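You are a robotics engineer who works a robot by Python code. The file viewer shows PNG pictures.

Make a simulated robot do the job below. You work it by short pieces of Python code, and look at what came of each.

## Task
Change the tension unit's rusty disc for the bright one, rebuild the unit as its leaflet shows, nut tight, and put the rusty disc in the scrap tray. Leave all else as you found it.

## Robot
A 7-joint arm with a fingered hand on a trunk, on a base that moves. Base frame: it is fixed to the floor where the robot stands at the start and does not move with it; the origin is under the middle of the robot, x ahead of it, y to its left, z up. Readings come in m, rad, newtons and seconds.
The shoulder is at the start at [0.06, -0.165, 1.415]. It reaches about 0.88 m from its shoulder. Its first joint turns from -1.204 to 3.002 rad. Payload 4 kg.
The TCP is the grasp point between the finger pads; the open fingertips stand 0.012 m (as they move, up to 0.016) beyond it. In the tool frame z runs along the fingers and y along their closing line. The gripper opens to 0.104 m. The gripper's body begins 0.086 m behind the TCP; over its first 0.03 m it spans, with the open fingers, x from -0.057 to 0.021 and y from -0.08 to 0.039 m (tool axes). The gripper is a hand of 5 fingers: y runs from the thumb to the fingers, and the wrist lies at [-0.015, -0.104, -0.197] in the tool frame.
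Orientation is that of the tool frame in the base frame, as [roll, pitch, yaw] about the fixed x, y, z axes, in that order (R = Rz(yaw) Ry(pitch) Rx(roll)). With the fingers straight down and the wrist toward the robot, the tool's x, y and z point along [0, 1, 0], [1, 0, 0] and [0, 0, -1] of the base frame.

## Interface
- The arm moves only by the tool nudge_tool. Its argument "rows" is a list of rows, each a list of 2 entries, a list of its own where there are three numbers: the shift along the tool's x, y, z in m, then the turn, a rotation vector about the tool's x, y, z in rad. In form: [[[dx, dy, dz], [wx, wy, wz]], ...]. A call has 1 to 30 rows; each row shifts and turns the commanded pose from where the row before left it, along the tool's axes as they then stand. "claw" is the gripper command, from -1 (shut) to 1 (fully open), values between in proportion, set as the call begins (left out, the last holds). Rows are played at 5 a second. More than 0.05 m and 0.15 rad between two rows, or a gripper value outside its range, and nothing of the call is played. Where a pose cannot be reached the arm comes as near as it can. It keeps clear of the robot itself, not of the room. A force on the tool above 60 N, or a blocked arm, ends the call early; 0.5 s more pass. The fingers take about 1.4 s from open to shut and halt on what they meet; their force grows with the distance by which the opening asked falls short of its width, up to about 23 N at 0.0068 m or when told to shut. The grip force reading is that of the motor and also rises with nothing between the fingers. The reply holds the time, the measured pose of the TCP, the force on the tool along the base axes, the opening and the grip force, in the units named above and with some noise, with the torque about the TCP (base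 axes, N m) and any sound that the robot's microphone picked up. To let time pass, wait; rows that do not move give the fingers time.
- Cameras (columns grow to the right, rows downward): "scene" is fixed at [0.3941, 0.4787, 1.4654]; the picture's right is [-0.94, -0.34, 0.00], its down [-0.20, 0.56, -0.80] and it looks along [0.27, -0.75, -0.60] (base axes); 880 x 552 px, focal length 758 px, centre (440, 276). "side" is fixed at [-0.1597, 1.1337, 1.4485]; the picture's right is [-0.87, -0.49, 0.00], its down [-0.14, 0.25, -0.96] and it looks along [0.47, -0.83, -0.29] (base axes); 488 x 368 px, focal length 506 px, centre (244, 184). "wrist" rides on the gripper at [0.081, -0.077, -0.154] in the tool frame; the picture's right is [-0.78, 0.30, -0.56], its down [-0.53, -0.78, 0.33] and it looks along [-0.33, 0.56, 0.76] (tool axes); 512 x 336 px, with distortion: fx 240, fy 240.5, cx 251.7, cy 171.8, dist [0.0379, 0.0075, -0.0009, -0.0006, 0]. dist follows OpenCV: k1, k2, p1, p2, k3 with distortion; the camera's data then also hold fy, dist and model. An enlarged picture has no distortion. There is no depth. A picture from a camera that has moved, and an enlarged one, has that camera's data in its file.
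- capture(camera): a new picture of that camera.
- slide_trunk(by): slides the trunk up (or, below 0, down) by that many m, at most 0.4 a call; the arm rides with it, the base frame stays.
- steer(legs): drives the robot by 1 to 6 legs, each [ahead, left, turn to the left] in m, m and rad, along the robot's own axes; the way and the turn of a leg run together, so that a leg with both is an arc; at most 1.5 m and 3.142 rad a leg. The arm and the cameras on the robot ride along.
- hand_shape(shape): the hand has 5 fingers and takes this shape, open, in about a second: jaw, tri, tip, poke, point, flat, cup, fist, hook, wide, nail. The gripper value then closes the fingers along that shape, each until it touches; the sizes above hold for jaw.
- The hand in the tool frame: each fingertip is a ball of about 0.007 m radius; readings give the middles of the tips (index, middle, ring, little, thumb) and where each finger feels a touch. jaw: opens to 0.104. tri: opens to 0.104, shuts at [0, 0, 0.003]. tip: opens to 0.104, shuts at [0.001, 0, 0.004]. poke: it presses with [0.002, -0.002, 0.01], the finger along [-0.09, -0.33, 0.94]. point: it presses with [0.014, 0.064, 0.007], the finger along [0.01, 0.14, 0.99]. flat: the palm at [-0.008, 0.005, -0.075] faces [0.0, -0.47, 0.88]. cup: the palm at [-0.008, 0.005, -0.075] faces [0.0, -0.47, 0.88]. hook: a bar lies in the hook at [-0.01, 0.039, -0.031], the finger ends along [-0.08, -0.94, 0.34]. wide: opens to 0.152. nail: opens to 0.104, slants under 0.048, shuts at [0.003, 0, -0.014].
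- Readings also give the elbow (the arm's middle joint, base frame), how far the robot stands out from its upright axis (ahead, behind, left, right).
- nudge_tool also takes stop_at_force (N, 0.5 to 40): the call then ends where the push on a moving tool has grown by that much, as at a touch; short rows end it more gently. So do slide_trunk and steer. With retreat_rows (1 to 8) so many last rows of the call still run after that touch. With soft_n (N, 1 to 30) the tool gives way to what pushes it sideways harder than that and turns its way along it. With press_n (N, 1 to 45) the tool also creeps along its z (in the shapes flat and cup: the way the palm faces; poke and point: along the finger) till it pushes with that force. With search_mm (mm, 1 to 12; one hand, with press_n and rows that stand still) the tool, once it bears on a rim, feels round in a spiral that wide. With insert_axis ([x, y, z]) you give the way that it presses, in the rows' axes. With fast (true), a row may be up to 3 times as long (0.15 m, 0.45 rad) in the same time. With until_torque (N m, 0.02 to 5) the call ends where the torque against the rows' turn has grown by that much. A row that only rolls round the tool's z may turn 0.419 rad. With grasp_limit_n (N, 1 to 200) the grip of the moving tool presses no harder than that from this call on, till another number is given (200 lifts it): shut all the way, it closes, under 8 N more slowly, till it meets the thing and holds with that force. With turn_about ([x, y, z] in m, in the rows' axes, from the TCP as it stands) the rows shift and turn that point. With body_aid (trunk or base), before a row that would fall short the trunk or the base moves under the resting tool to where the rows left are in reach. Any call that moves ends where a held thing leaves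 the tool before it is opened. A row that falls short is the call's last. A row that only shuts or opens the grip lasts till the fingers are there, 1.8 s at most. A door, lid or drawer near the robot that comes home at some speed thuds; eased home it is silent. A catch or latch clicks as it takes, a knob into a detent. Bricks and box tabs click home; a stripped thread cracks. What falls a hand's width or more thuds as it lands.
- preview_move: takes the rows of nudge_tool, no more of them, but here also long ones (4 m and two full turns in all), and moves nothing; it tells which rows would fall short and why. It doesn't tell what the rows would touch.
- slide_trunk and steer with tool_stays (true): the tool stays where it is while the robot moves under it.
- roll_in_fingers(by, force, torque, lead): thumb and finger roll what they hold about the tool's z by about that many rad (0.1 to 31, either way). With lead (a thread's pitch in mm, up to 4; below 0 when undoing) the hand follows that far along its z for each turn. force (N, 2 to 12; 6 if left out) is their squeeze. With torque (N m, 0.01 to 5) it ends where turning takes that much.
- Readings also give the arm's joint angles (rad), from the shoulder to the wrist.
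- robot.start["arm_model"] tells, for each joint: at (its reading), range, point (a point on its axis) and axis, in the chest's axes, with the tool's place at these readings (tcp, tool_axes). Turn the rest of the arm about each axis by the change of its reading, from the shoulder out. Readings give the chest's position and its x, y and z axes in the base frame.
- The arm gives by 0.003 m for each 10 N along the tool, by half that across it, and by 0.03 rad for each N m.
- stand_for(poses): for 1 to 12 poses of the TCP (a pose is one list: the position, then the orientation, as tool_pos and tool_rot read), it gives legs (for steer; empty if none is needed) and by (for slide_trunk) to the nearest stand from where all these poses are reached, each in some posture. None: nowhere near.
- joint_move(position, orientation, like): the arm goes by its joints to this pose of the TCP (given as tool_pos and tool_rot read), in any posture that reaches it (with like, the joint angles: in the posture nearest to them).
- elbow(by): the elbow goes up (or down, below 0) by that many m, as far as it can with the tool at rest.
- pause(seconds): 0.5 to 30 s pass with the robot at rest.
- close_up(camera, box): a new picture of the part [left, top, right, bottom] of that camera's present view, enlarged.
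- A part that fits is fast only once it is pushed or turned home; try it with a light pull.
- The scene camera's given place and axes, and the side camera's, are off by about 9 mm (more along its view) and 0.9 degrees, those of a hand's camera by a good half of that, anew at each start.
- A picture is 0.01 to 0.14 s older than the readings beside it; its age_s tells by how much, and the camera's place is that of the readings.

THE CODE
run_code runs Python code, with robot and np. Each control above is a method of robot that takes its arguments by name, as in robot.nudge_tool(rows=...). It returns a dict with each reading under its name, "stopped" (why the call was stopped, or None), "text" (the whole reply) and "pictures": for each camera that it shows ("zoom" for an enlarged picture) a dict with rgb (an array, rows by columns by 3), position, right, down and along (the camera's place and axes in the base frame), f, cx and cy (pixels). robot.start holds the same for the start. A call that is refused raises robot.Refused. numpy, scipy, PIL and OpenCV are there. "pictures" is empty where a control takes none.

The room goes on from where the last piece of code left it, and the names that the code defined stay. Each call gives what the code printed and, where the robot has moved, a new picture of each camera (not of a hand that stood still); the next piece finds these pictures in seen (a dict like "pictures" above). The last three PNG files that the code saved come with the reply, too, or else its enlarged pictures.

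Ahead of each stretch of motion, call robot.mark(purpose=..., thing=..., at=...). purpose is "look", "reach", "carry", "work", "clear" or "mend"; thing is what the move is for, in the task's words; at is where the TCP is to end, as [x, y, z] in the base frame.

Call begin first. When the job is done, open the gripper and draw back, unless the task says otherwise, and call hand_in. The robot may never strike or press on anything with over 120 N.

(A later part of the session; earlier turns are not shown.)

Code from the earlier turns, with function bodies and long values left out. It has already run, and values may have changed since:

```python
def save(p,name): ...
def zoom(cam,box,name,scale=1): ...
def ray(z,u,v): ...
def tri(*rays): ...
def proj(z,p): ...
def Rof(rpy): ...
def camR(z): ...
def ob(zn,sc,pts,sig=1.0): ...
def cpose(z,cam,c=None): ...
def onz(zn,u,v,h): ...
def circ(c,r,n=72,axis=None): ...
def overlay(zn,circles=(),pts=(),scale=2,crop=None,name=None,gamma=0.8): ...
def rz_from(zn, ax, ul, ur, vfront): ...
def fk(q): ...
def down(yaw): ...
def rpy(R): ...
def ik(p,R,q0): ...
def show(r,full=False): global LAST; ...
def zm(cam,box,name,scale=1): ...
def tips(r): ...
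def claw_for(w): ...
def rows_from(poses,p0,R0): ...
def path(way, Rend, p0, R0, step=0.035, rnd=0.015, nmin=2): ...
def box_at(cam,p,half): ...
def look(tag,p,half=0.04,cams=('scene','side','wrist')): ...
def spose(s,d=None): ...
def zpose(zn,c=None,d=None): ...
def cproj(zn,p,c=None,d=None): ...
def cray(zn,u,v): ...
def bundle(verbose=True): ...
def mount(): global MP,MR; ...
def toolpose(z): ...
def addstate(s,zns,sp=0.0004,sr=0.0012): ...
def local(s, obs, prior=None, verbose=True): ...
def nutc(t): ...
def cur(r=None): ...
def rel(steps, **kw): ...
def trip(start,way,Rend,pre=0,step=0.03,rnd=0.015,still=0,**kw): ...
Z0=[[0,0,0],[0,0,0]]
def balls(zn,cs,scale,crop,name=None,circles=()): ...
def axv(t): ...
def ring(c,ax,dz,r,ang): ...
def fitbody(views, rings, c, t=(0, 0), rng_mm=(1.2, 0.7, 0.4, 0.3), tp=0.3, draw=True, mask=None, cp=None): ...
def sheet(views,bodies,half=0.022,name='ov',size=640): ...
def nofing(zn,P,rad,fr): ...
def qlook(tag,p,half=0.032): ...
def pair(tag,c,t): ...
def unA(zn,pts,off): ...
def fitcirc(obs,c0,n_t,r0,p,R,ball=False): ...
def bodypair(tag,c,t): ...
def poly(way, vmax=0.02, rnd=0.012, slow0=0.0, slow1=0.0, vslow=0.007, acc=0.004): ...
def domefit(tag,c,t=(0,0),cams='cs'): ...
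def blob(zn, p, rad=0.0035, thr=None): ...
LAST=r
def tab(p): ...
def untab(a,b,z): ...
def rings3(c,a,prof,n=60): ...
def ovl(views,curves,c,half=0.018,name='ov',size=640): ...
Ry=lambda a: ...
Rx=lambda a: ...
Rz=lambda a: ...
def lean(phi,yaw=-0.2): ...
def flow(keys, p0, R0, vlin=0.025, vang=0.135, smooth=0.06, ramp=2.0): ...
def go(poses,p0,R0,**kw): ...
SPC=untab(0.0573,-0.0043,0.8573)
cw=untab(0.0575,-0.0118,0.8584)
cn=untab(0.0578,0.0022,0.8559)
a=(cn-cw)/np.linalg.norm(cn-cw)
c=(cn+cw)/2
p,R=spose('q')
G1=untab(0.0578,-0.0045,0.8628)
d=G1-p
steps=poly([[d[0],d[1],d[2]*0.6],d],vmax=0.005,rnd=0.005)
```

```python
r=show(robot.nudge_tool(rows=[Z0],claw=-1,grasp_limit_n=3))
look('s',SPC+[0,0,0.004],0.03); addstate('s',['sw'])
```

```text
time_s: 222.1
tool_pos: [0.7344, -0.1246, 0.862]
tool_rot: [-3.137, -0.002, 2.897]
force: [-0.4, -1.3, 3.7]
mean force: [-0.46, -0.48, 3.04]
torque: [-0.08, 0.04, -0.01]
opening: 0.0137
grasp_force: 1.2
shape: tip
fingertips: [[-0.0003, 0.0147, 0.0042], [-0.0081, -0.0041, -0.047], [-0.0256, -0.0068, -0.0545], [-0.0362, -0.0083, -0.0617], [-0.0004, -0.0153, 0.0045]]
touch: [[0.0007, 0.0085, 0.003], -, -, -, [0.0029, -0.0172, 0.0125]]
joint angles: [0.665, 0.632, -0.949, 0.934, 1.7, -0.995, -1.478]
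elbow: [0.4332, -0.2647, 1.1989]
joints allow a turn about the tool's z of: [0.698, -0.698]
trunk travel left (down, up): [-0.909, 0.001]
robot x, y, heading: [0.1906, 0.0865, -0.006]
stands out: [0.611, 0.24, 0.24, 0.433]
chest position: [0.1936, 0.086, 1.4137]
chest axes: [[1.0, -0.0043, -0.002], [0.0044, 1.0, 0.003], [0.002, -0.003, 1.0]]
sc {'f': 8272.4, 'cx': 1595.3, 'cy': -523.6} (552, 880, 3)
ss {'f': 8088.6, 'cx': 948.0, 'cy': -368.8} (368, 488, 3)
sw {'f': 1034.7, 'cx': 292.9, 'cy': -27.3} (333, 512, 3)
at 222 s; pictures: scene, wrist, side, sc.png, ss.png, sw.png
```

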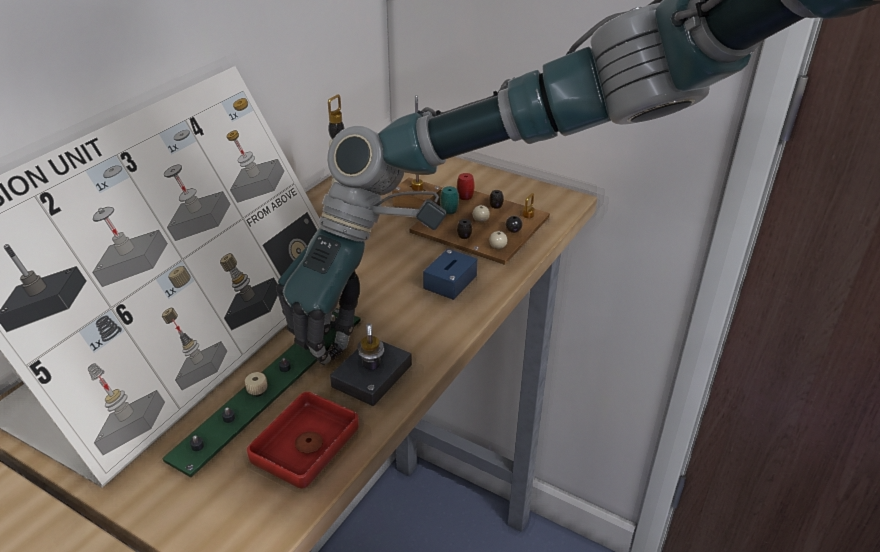

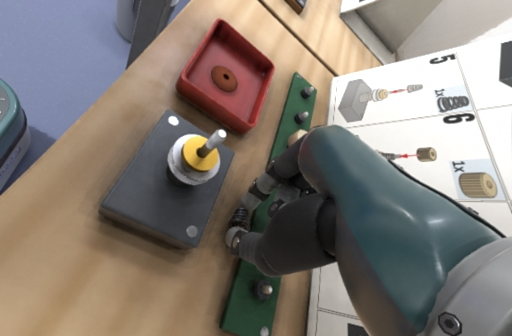

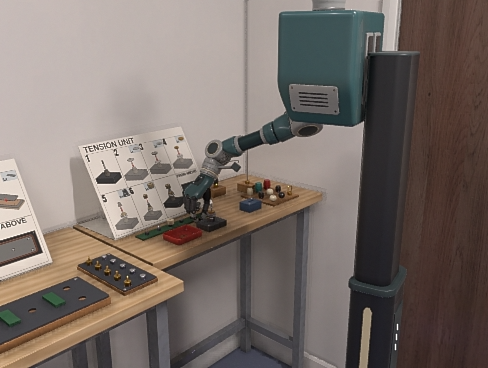

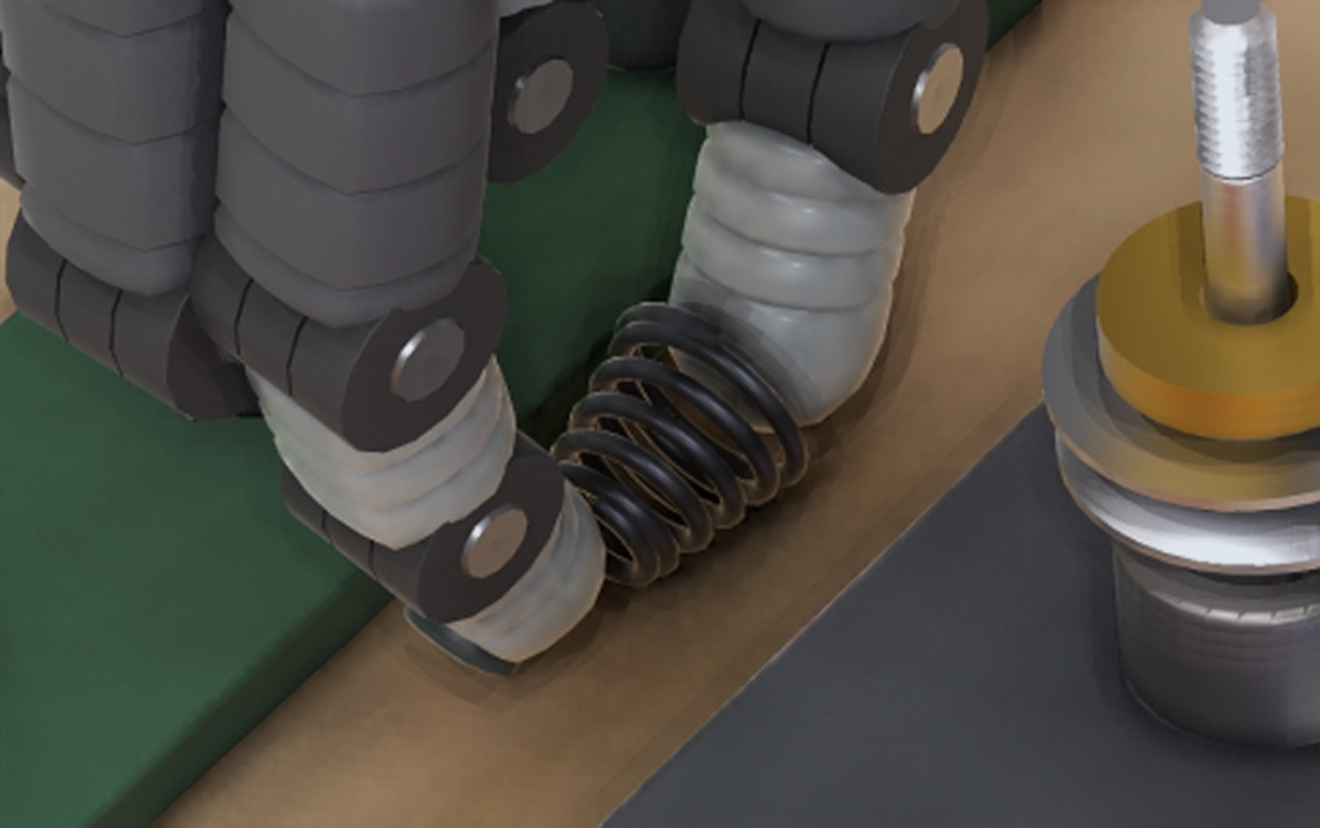

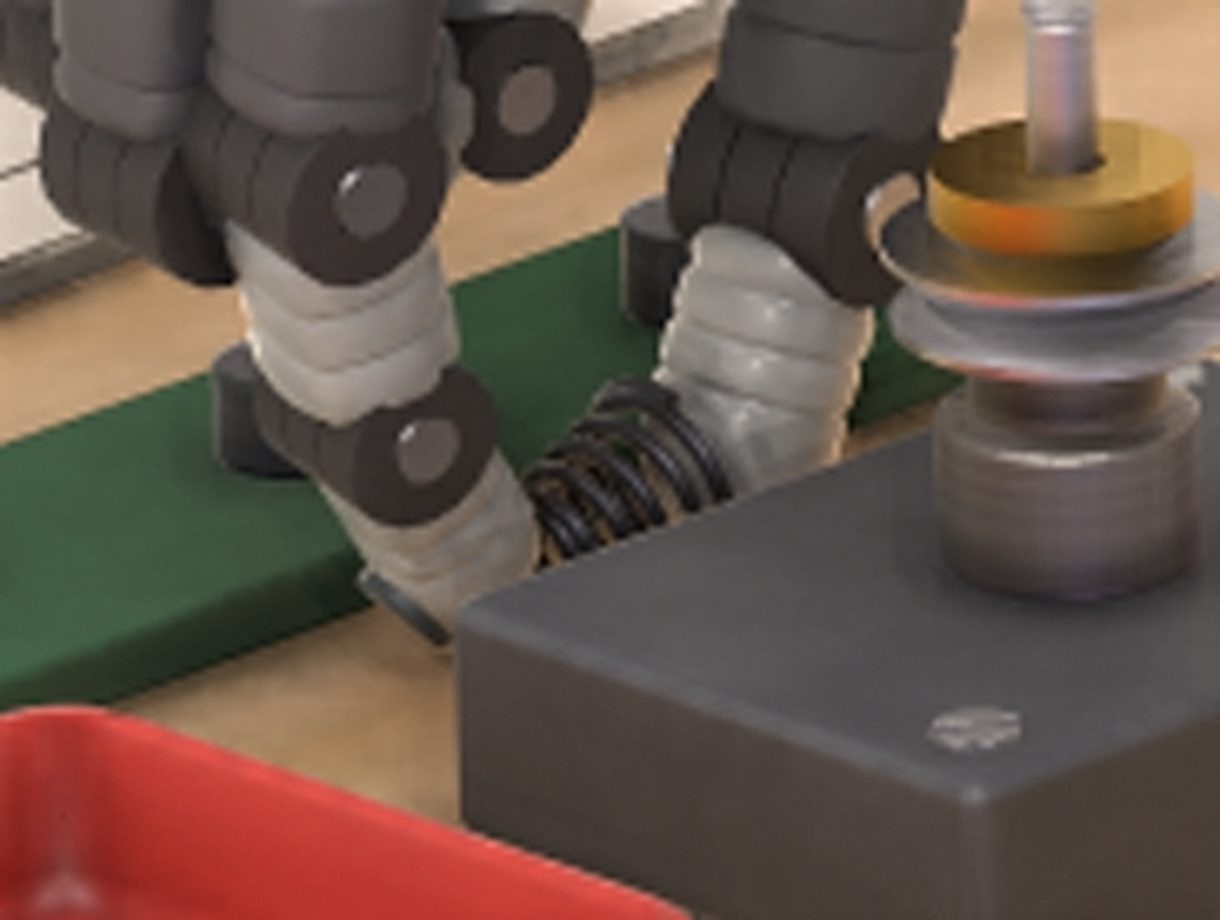

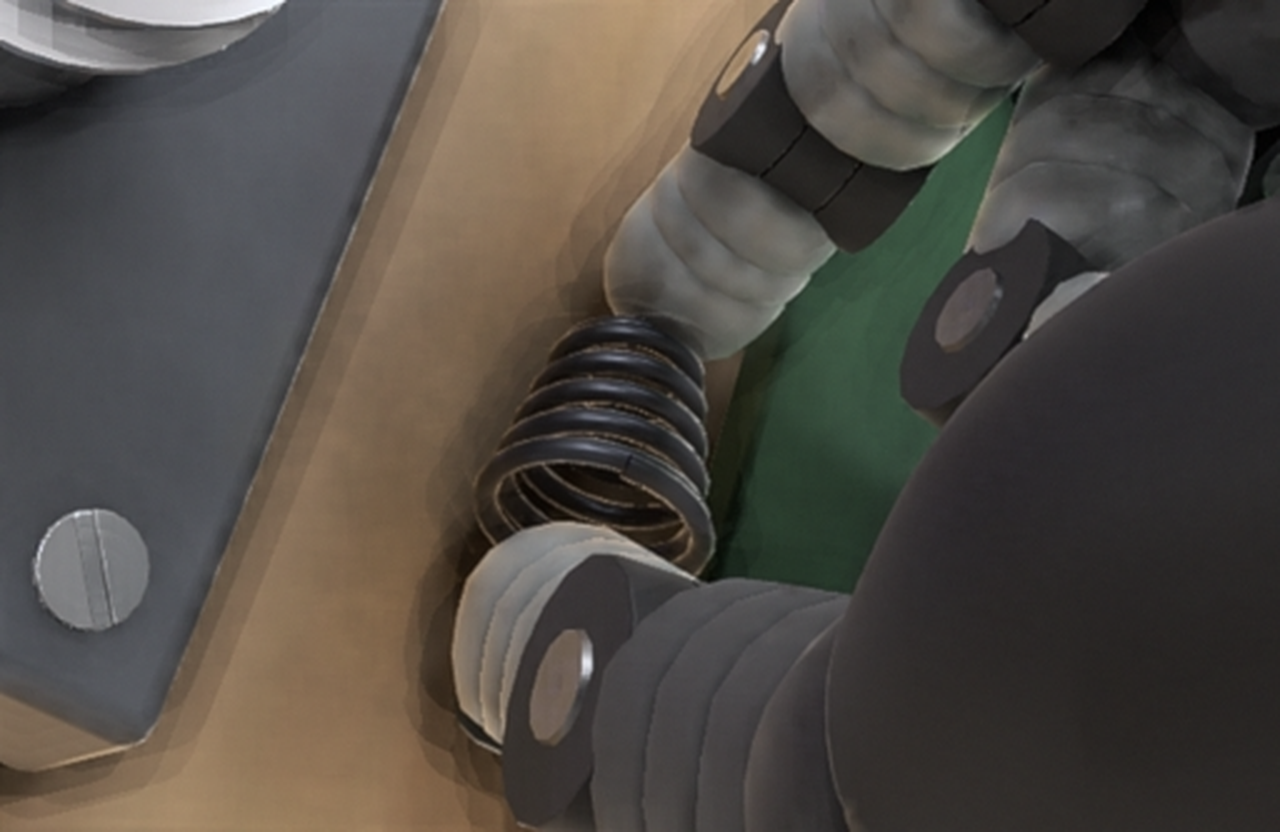

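```python
T1=untab(0.0765,0.022,0.8690)
robot.mark(purpose="mend",thing="fallen spring",at=[float(x) for x in T1])
r=rel([[0,0,0.001],[0,0,0.001],[0,0,0.001],[0,0,0.0025],untab(0,0.001,0.0035)-untab(0,0,0),untab(0.0005,0.002,0.002)-untab(0,0,0)])
look('t',SPC+[0,0,0.014],0.03); addstate('t',['tw'])
```

```text
time_s: 223.9
tool_pos: [0.7345, -0.1225, 0.8729]
tool_rot: [-3.139, -0.002, 2.897]
force: [0.0, -0.5, -0.1]
torque: [-0.01, 0.04, 0.02]
opening: 0.0129
grasp_force: 2.8
shape: tip
fingertips: [[0.0001, 0.0145, 0.0037], [-0.0075, -0.0024, -0.0534], [-0.0251, -0.0055, -0.0595], [-0.0369, -0.0074, -0.0673], [0.0, -0.0133, 0.0027]]
touch: [[0.0006, 0.0081, 0.0032], -, -, -, [-0.0002, -0.0081, 0.0035]]
joint angles: [0.667, 0.653, -0.949, 0.983, 1.691, -0.998, -1.44]
elbow: [0.4335, -0.267, 1.1987]
joints allow a turn about the tool's z of: [0.698, -0.698]
trunk travel left (down, up): [-0.909, 0.001]
robot x, y, heading: [0.1906, 0.0865, -0.006]
stands out: [0.611, 0.24, 0.24, 0.439]
chest position: [0.1946, 0.0864, 1.4145]
chest axes: [[1.0, -0.0041, -0.0026], [0.0041, 1.0, 0.0029], [0.0025, -0.0029, 1.0]]
stopped: None
tc {'f': 8223.6, 'cx': 1595.5, 'cy': -450.1} (552, 880, 3)
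ts {'f': 8088.6, 'cx': 948.8, 'cy': -322.4} (368, 488, 3)
tw {'f': 1032.6, 'cx': 297.2, 'cy': -39.1} (333, 512, 3)
at 224 s; pictures: scene, wrist, side, tc.png, ts.png, tw.png
```

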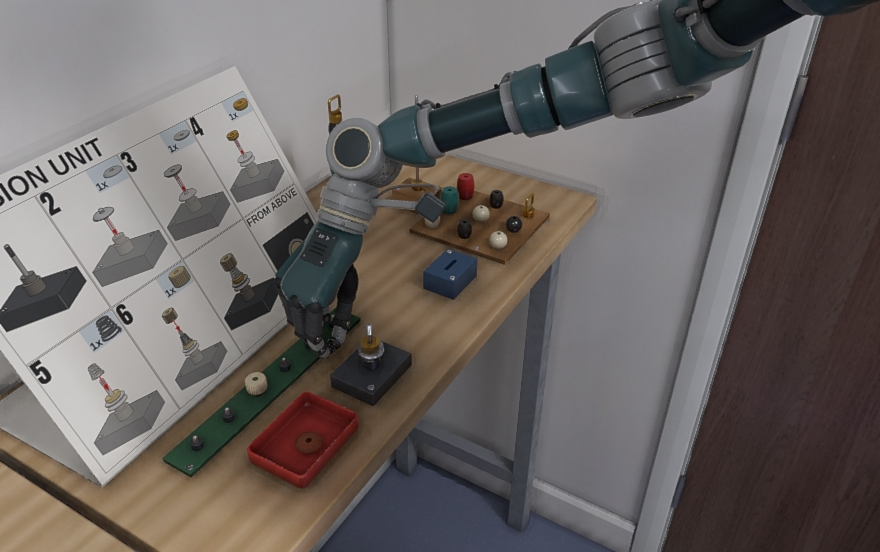

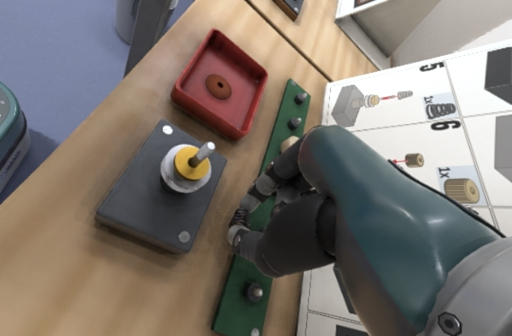

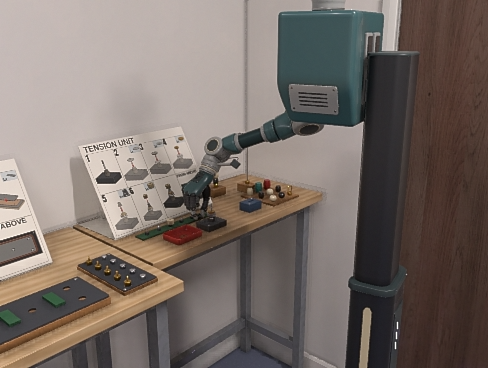

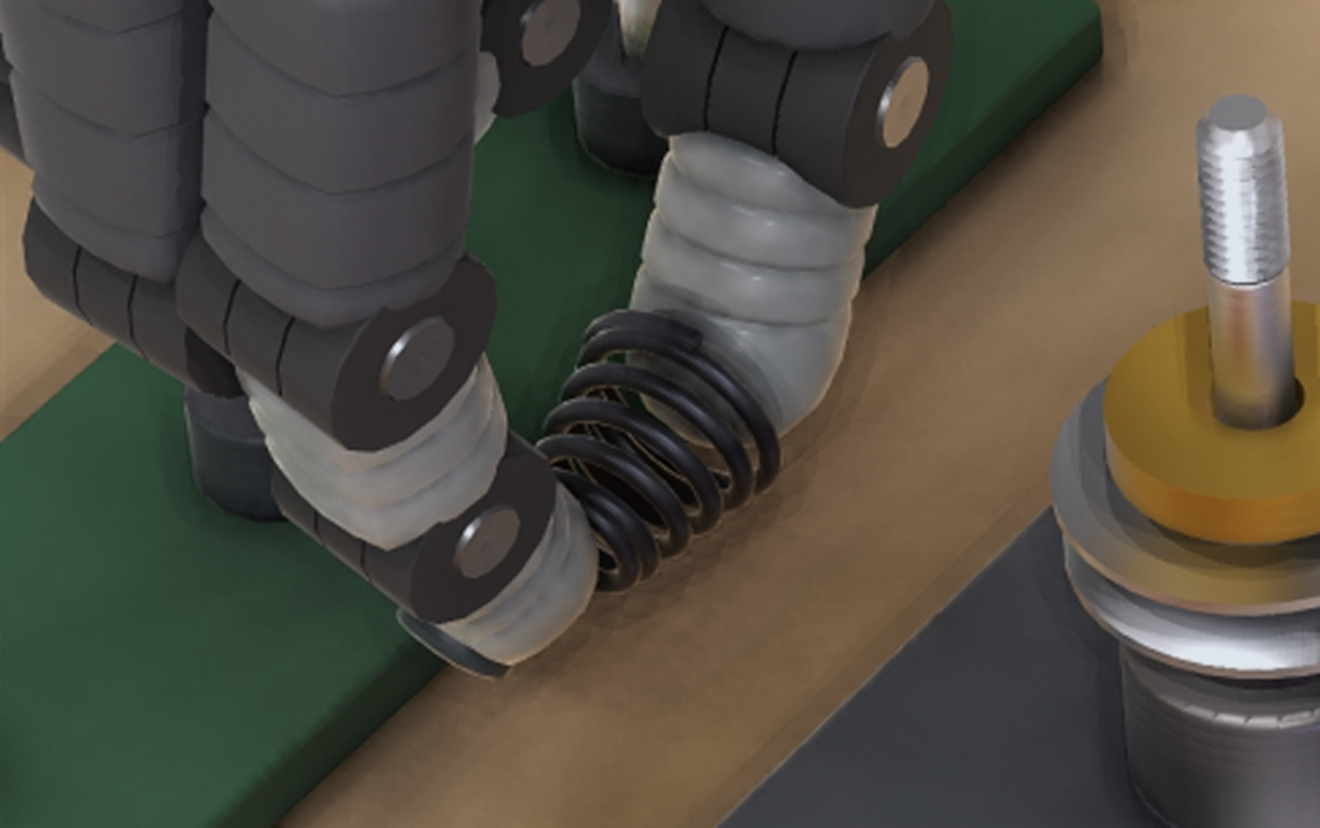

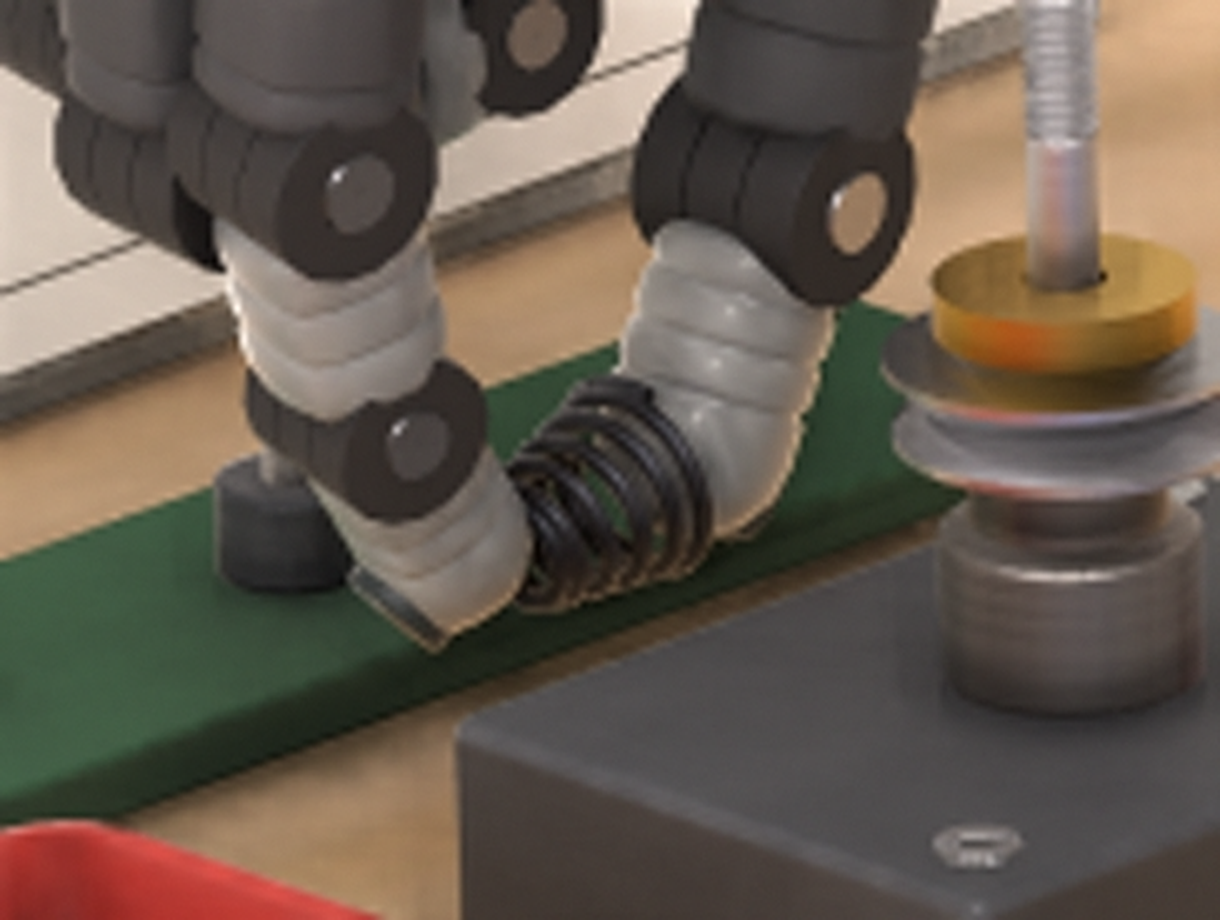

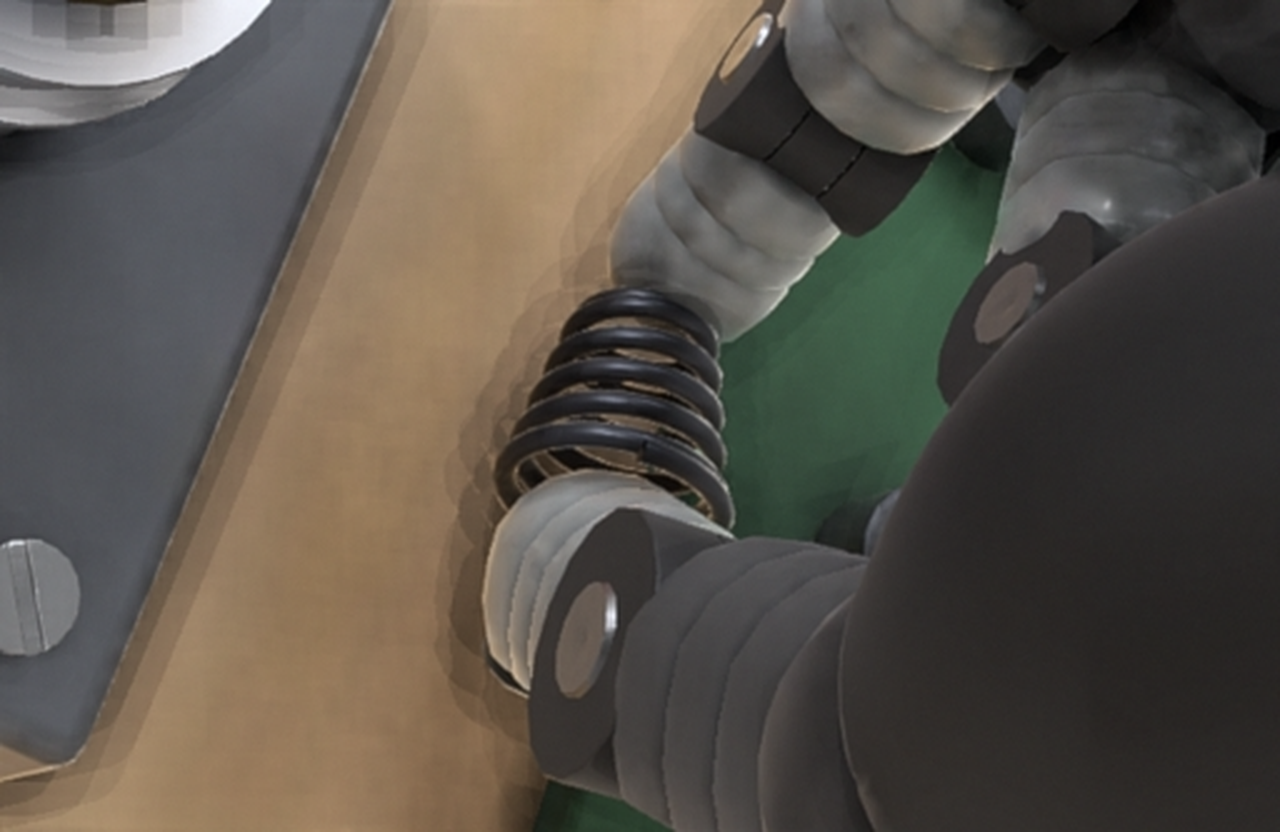

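```python
o=local('t',{'tc':(1.5,{'tht':(905,101),'thi':(489,541),'thm':(551,28)}),'ts':(2.5,{'tht':(858,212),'thi':(418,446),'thm':(535,38)}),'tw':(2.5,{'tht':(586,640),'thi':(744,48),'thm':(1007,305)})})
p,R=spose('t'); print(tab(p))
T1=untab(0.0757,0.0235,0.8682); d=T1-p
robot.mark(purpose="mend",thing="fallen spring",at=[float(x) for x in T1])
steps=poly([[d[0]*0.5,d[1]*0.6,0.002],[d[0],d[1],0.001],d],vmax=0.005,rnd=0.004,slow1=0.003,vslow=0.002)
r=rel(steps,stop_at_force=3)
look('u',T1-[0,0,0.003],0.03); addstate('u',['uw'])
```

```text
hand [ 0.735  -0.1223  0.8732] off [-0.0005 -0.0009 -0.0007  0.0002 -0.0001 -0.0001] res [-0.2 -0.  -0.1  0.2 -0.4  0.5  0.1 -0.1  0.3 -0.3  0.6 -1.  -0.2 -0.
  0.1  0.1 -0.2  0.2]
thi [ 0.7323 -0.0975  0.8813] tool [ 0.0086  0.0234 -0.0081]
thm [ 0.7371 -0.122   0.9076] tool [-0.0019  0.0008 -0.0344]
tht [ 0.7209 -0.1434  0.8887] tool [ 0.0085 -0.0239 -0.0154]
[ 0.0592 -0.0022  0.8732]
time_s: 226.1
tool_pos: [0.7565, -0.0984, 0.8684]
tool_rot: [-3.139, -0.002, 2.897]
force: [0.1, 0.6, 2.7]
torque: [0.02, 0.02, -0.02]
opening: 0.013
grasp_force: 2.7
shape: tip
fingertips: [[0.0016, 0.0129, 0.0032], [-0.0075, -0.0024, -0.0534], [-0.0254, -0.0061, -0.0611], [-0.0369, -0.0074, -0.0673], [0.0, -0.0148, 0.0025]]
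touch: [[0.0008, 0.0091, 0.0056], -, -, -, [-0.0002, -0.0079, 0.0051]]
joint angles: [0.717, 0.557, -0.955, 0.866, 1.67, -1.005, -1.459]
elbow: [0.4525, -0.2415, 1.1962]
joints allow a turn about the tool's z of: [0.698, -0.524]
trunk travel left (down, up): [-0.909, 0.001]
robot x, y, heading: [0.1906, 0.0865, -0.006]
stands out: [0.633, 0.24, 0.24, 0.41]
chest position: [0.1945, 0.0868, 1.4145]
chest axes: [[1.0, -0.0041, -0.0025], [0.0041, 1.0, 0.0027], [0.0024, -0.0027, 1.0]]
stopped: None
uc {'f': 8143.7, 'cx': 1871.5, 'cy': -572.4} (552, 880, 3)
us {'f': 8088.6, 'cx': 1111.2, 'cy': -366.4} (368, 488, 3)
uw {'f': 1041.3, 'cx': 295.2, 'cy': -47.1} (333, 512, 3)
at 226 s; pictures: scene, wrist, side, uc.png, us.png, uw.png
```

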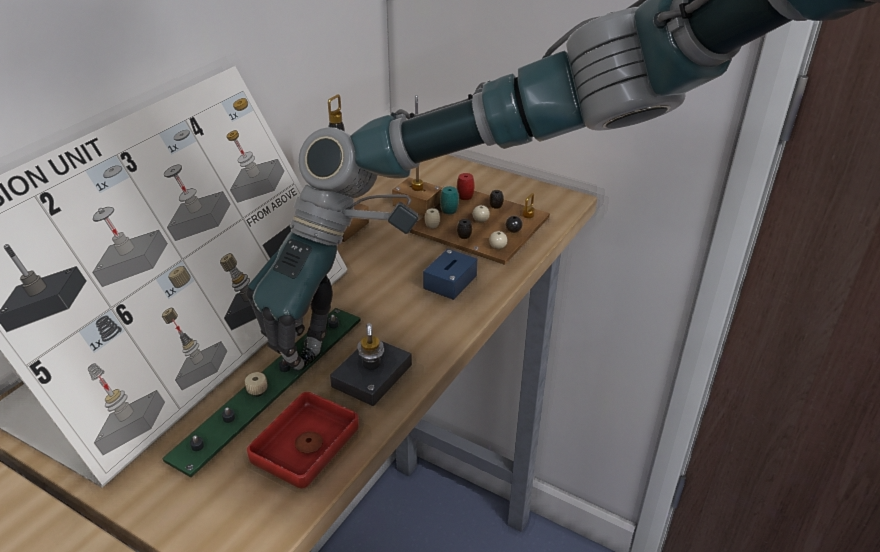

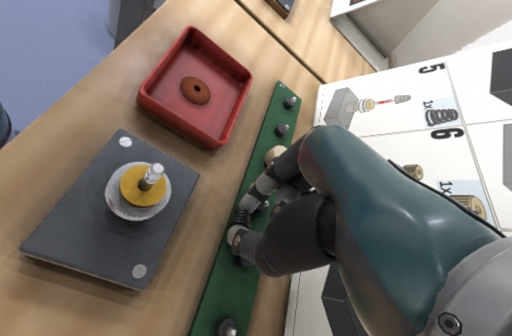

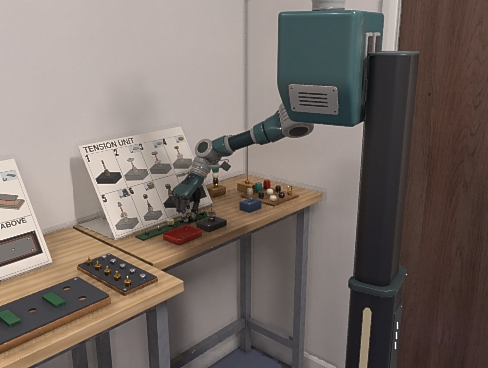

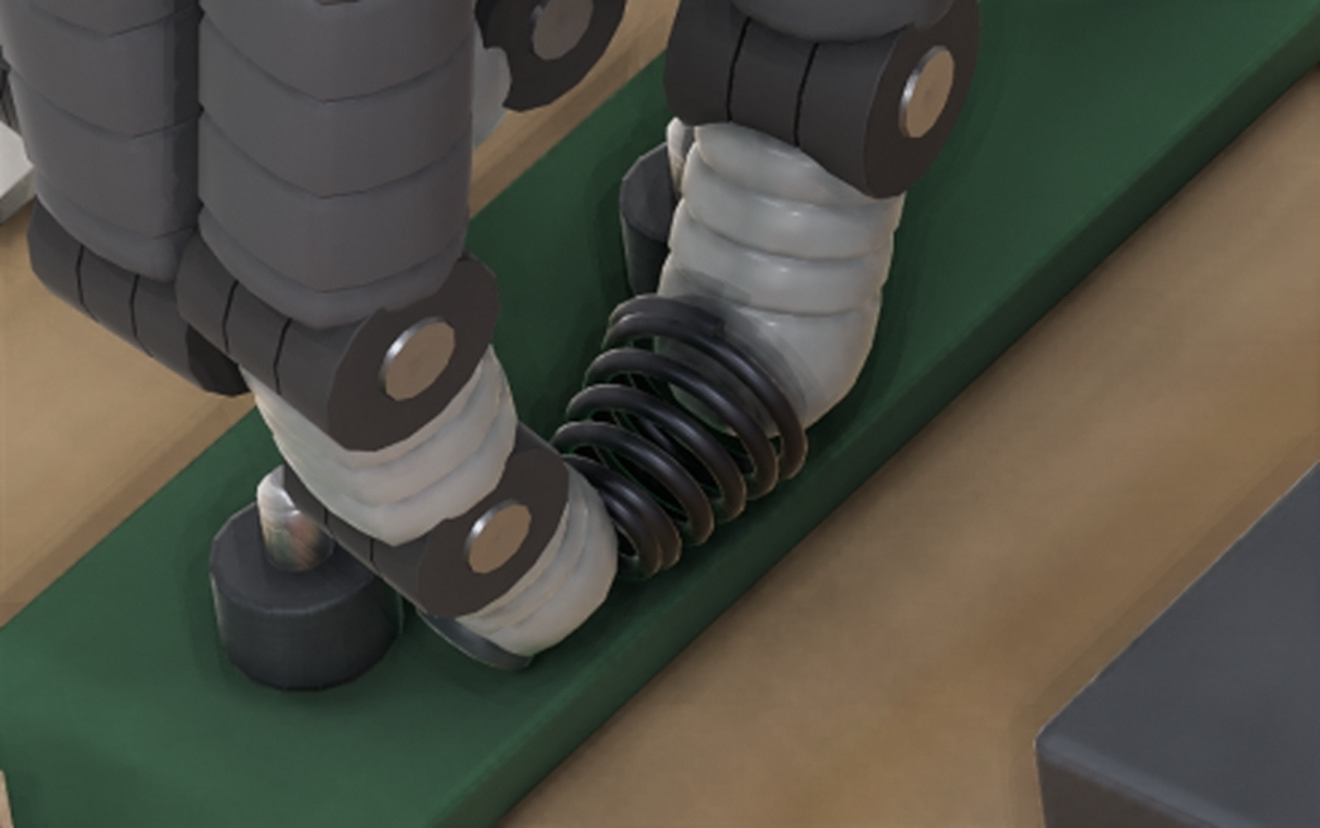

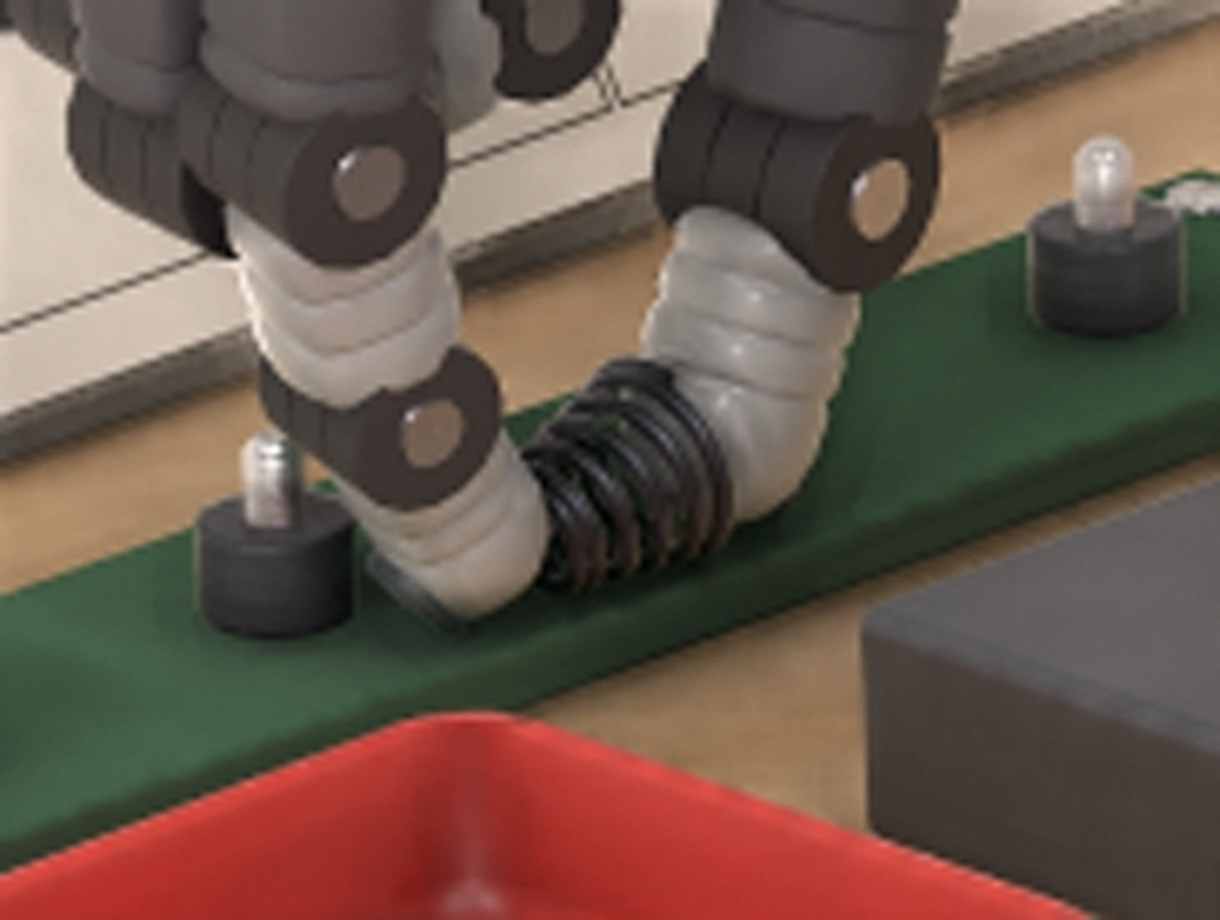

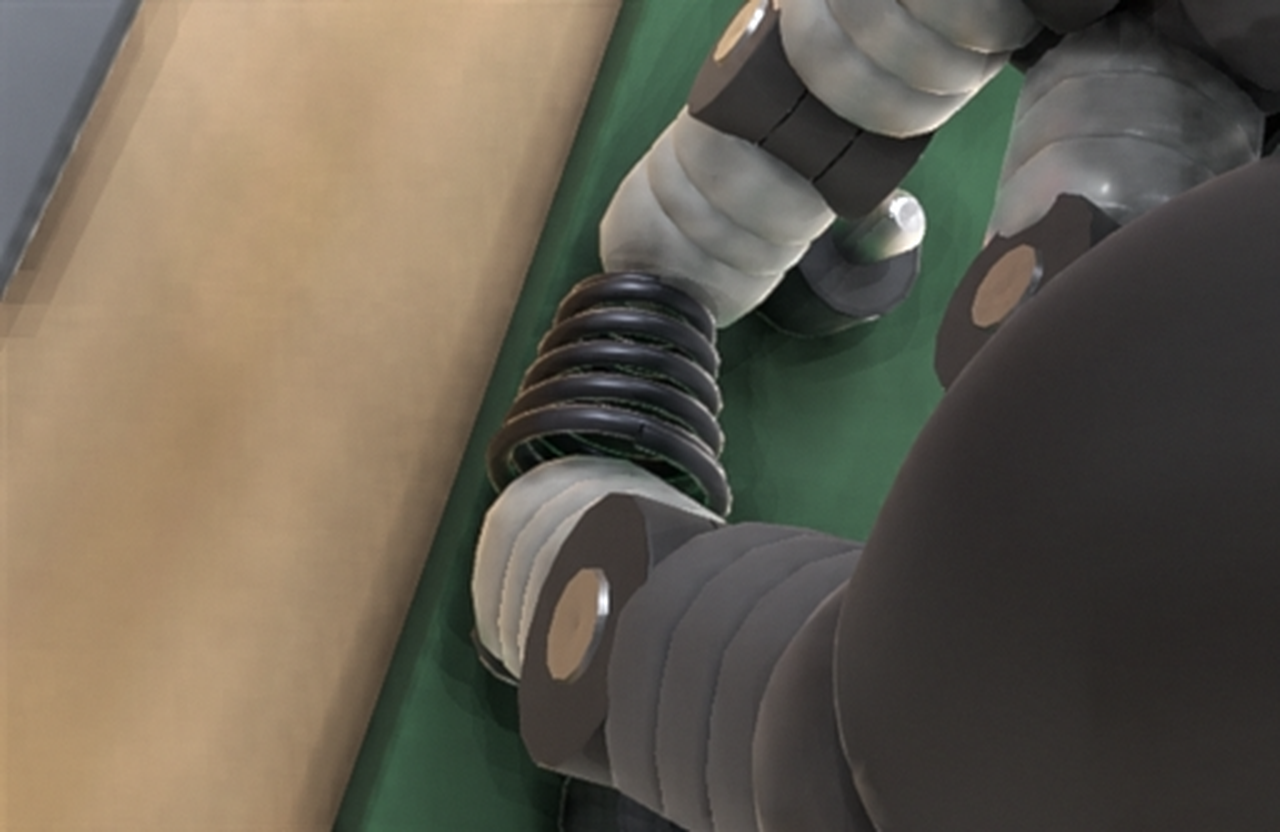

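```python
r=show(robot.nudge_tool(rows=[Z0,Z0,Z0],claw=claw_for(0.0225)))
look('v',T1-[0,0,0.003],0.03); addstate('v',['vw'])
```

```text
time_s: 228.1
tool_pos: [0.7565, -0.0996, 0.8678]
tool_rot: [-3.139, -0.004, 2.897]
force: [0.4, 0.9, -0.4]
mean force: [0.04, 0.02, 1.68]
torque: [0.03, -0.02, 0.03]
opening: 0.0238
grasp_force: 0.1
shape: tip
fingertips: [[0.0001, 0.0164, 0.004], [-0.0087, -0.0038, -0.0516], [-0.0253, -0.0066, -0.0592], [-0.0355, -0.008, -0.0645], [-0.0004, -0.0156, 0.0022]]
touch: [[0.0036, 0.0171, 0.011], -, -, -, -]
joint angles: [0.717, 0.557, -0.955, 0.862, 1.67, -1.005, -1.461]
elbow: [0.4525, -0.2415, 1.1962]
joints allow a turn about the tool's z of: [0.698, -0.524]
trunk travel left (down, up): [-0.909, 0.001]
robot x, y, heading: [0.1906, 0.0865, -0.006]
stands out: [0.633, 0.24, 0.24, 0.41]
chest position: [0.1948, 0.0868, 1.4144]
chest axes: [[1.0, -0.004, -0.0026], [0.004, 1.0, 0.0026], [0.0026, -0.0026, 1.0]]
vc {'f': 8143.7, 'cx': 1871.5, 'cy': -572.4} (552, 880, 3)
vs {'f': 8088.6, 'cx': 1111.2, 'cy': -366.4} (368, 488, 3)
vw {'f': 1043.4, 'cx': 292.9, 'cy': -40.6} (333, 512, 3)
at 228 s; pictures: scene, wrist, side, vc.png, vs.png, vw.png
```

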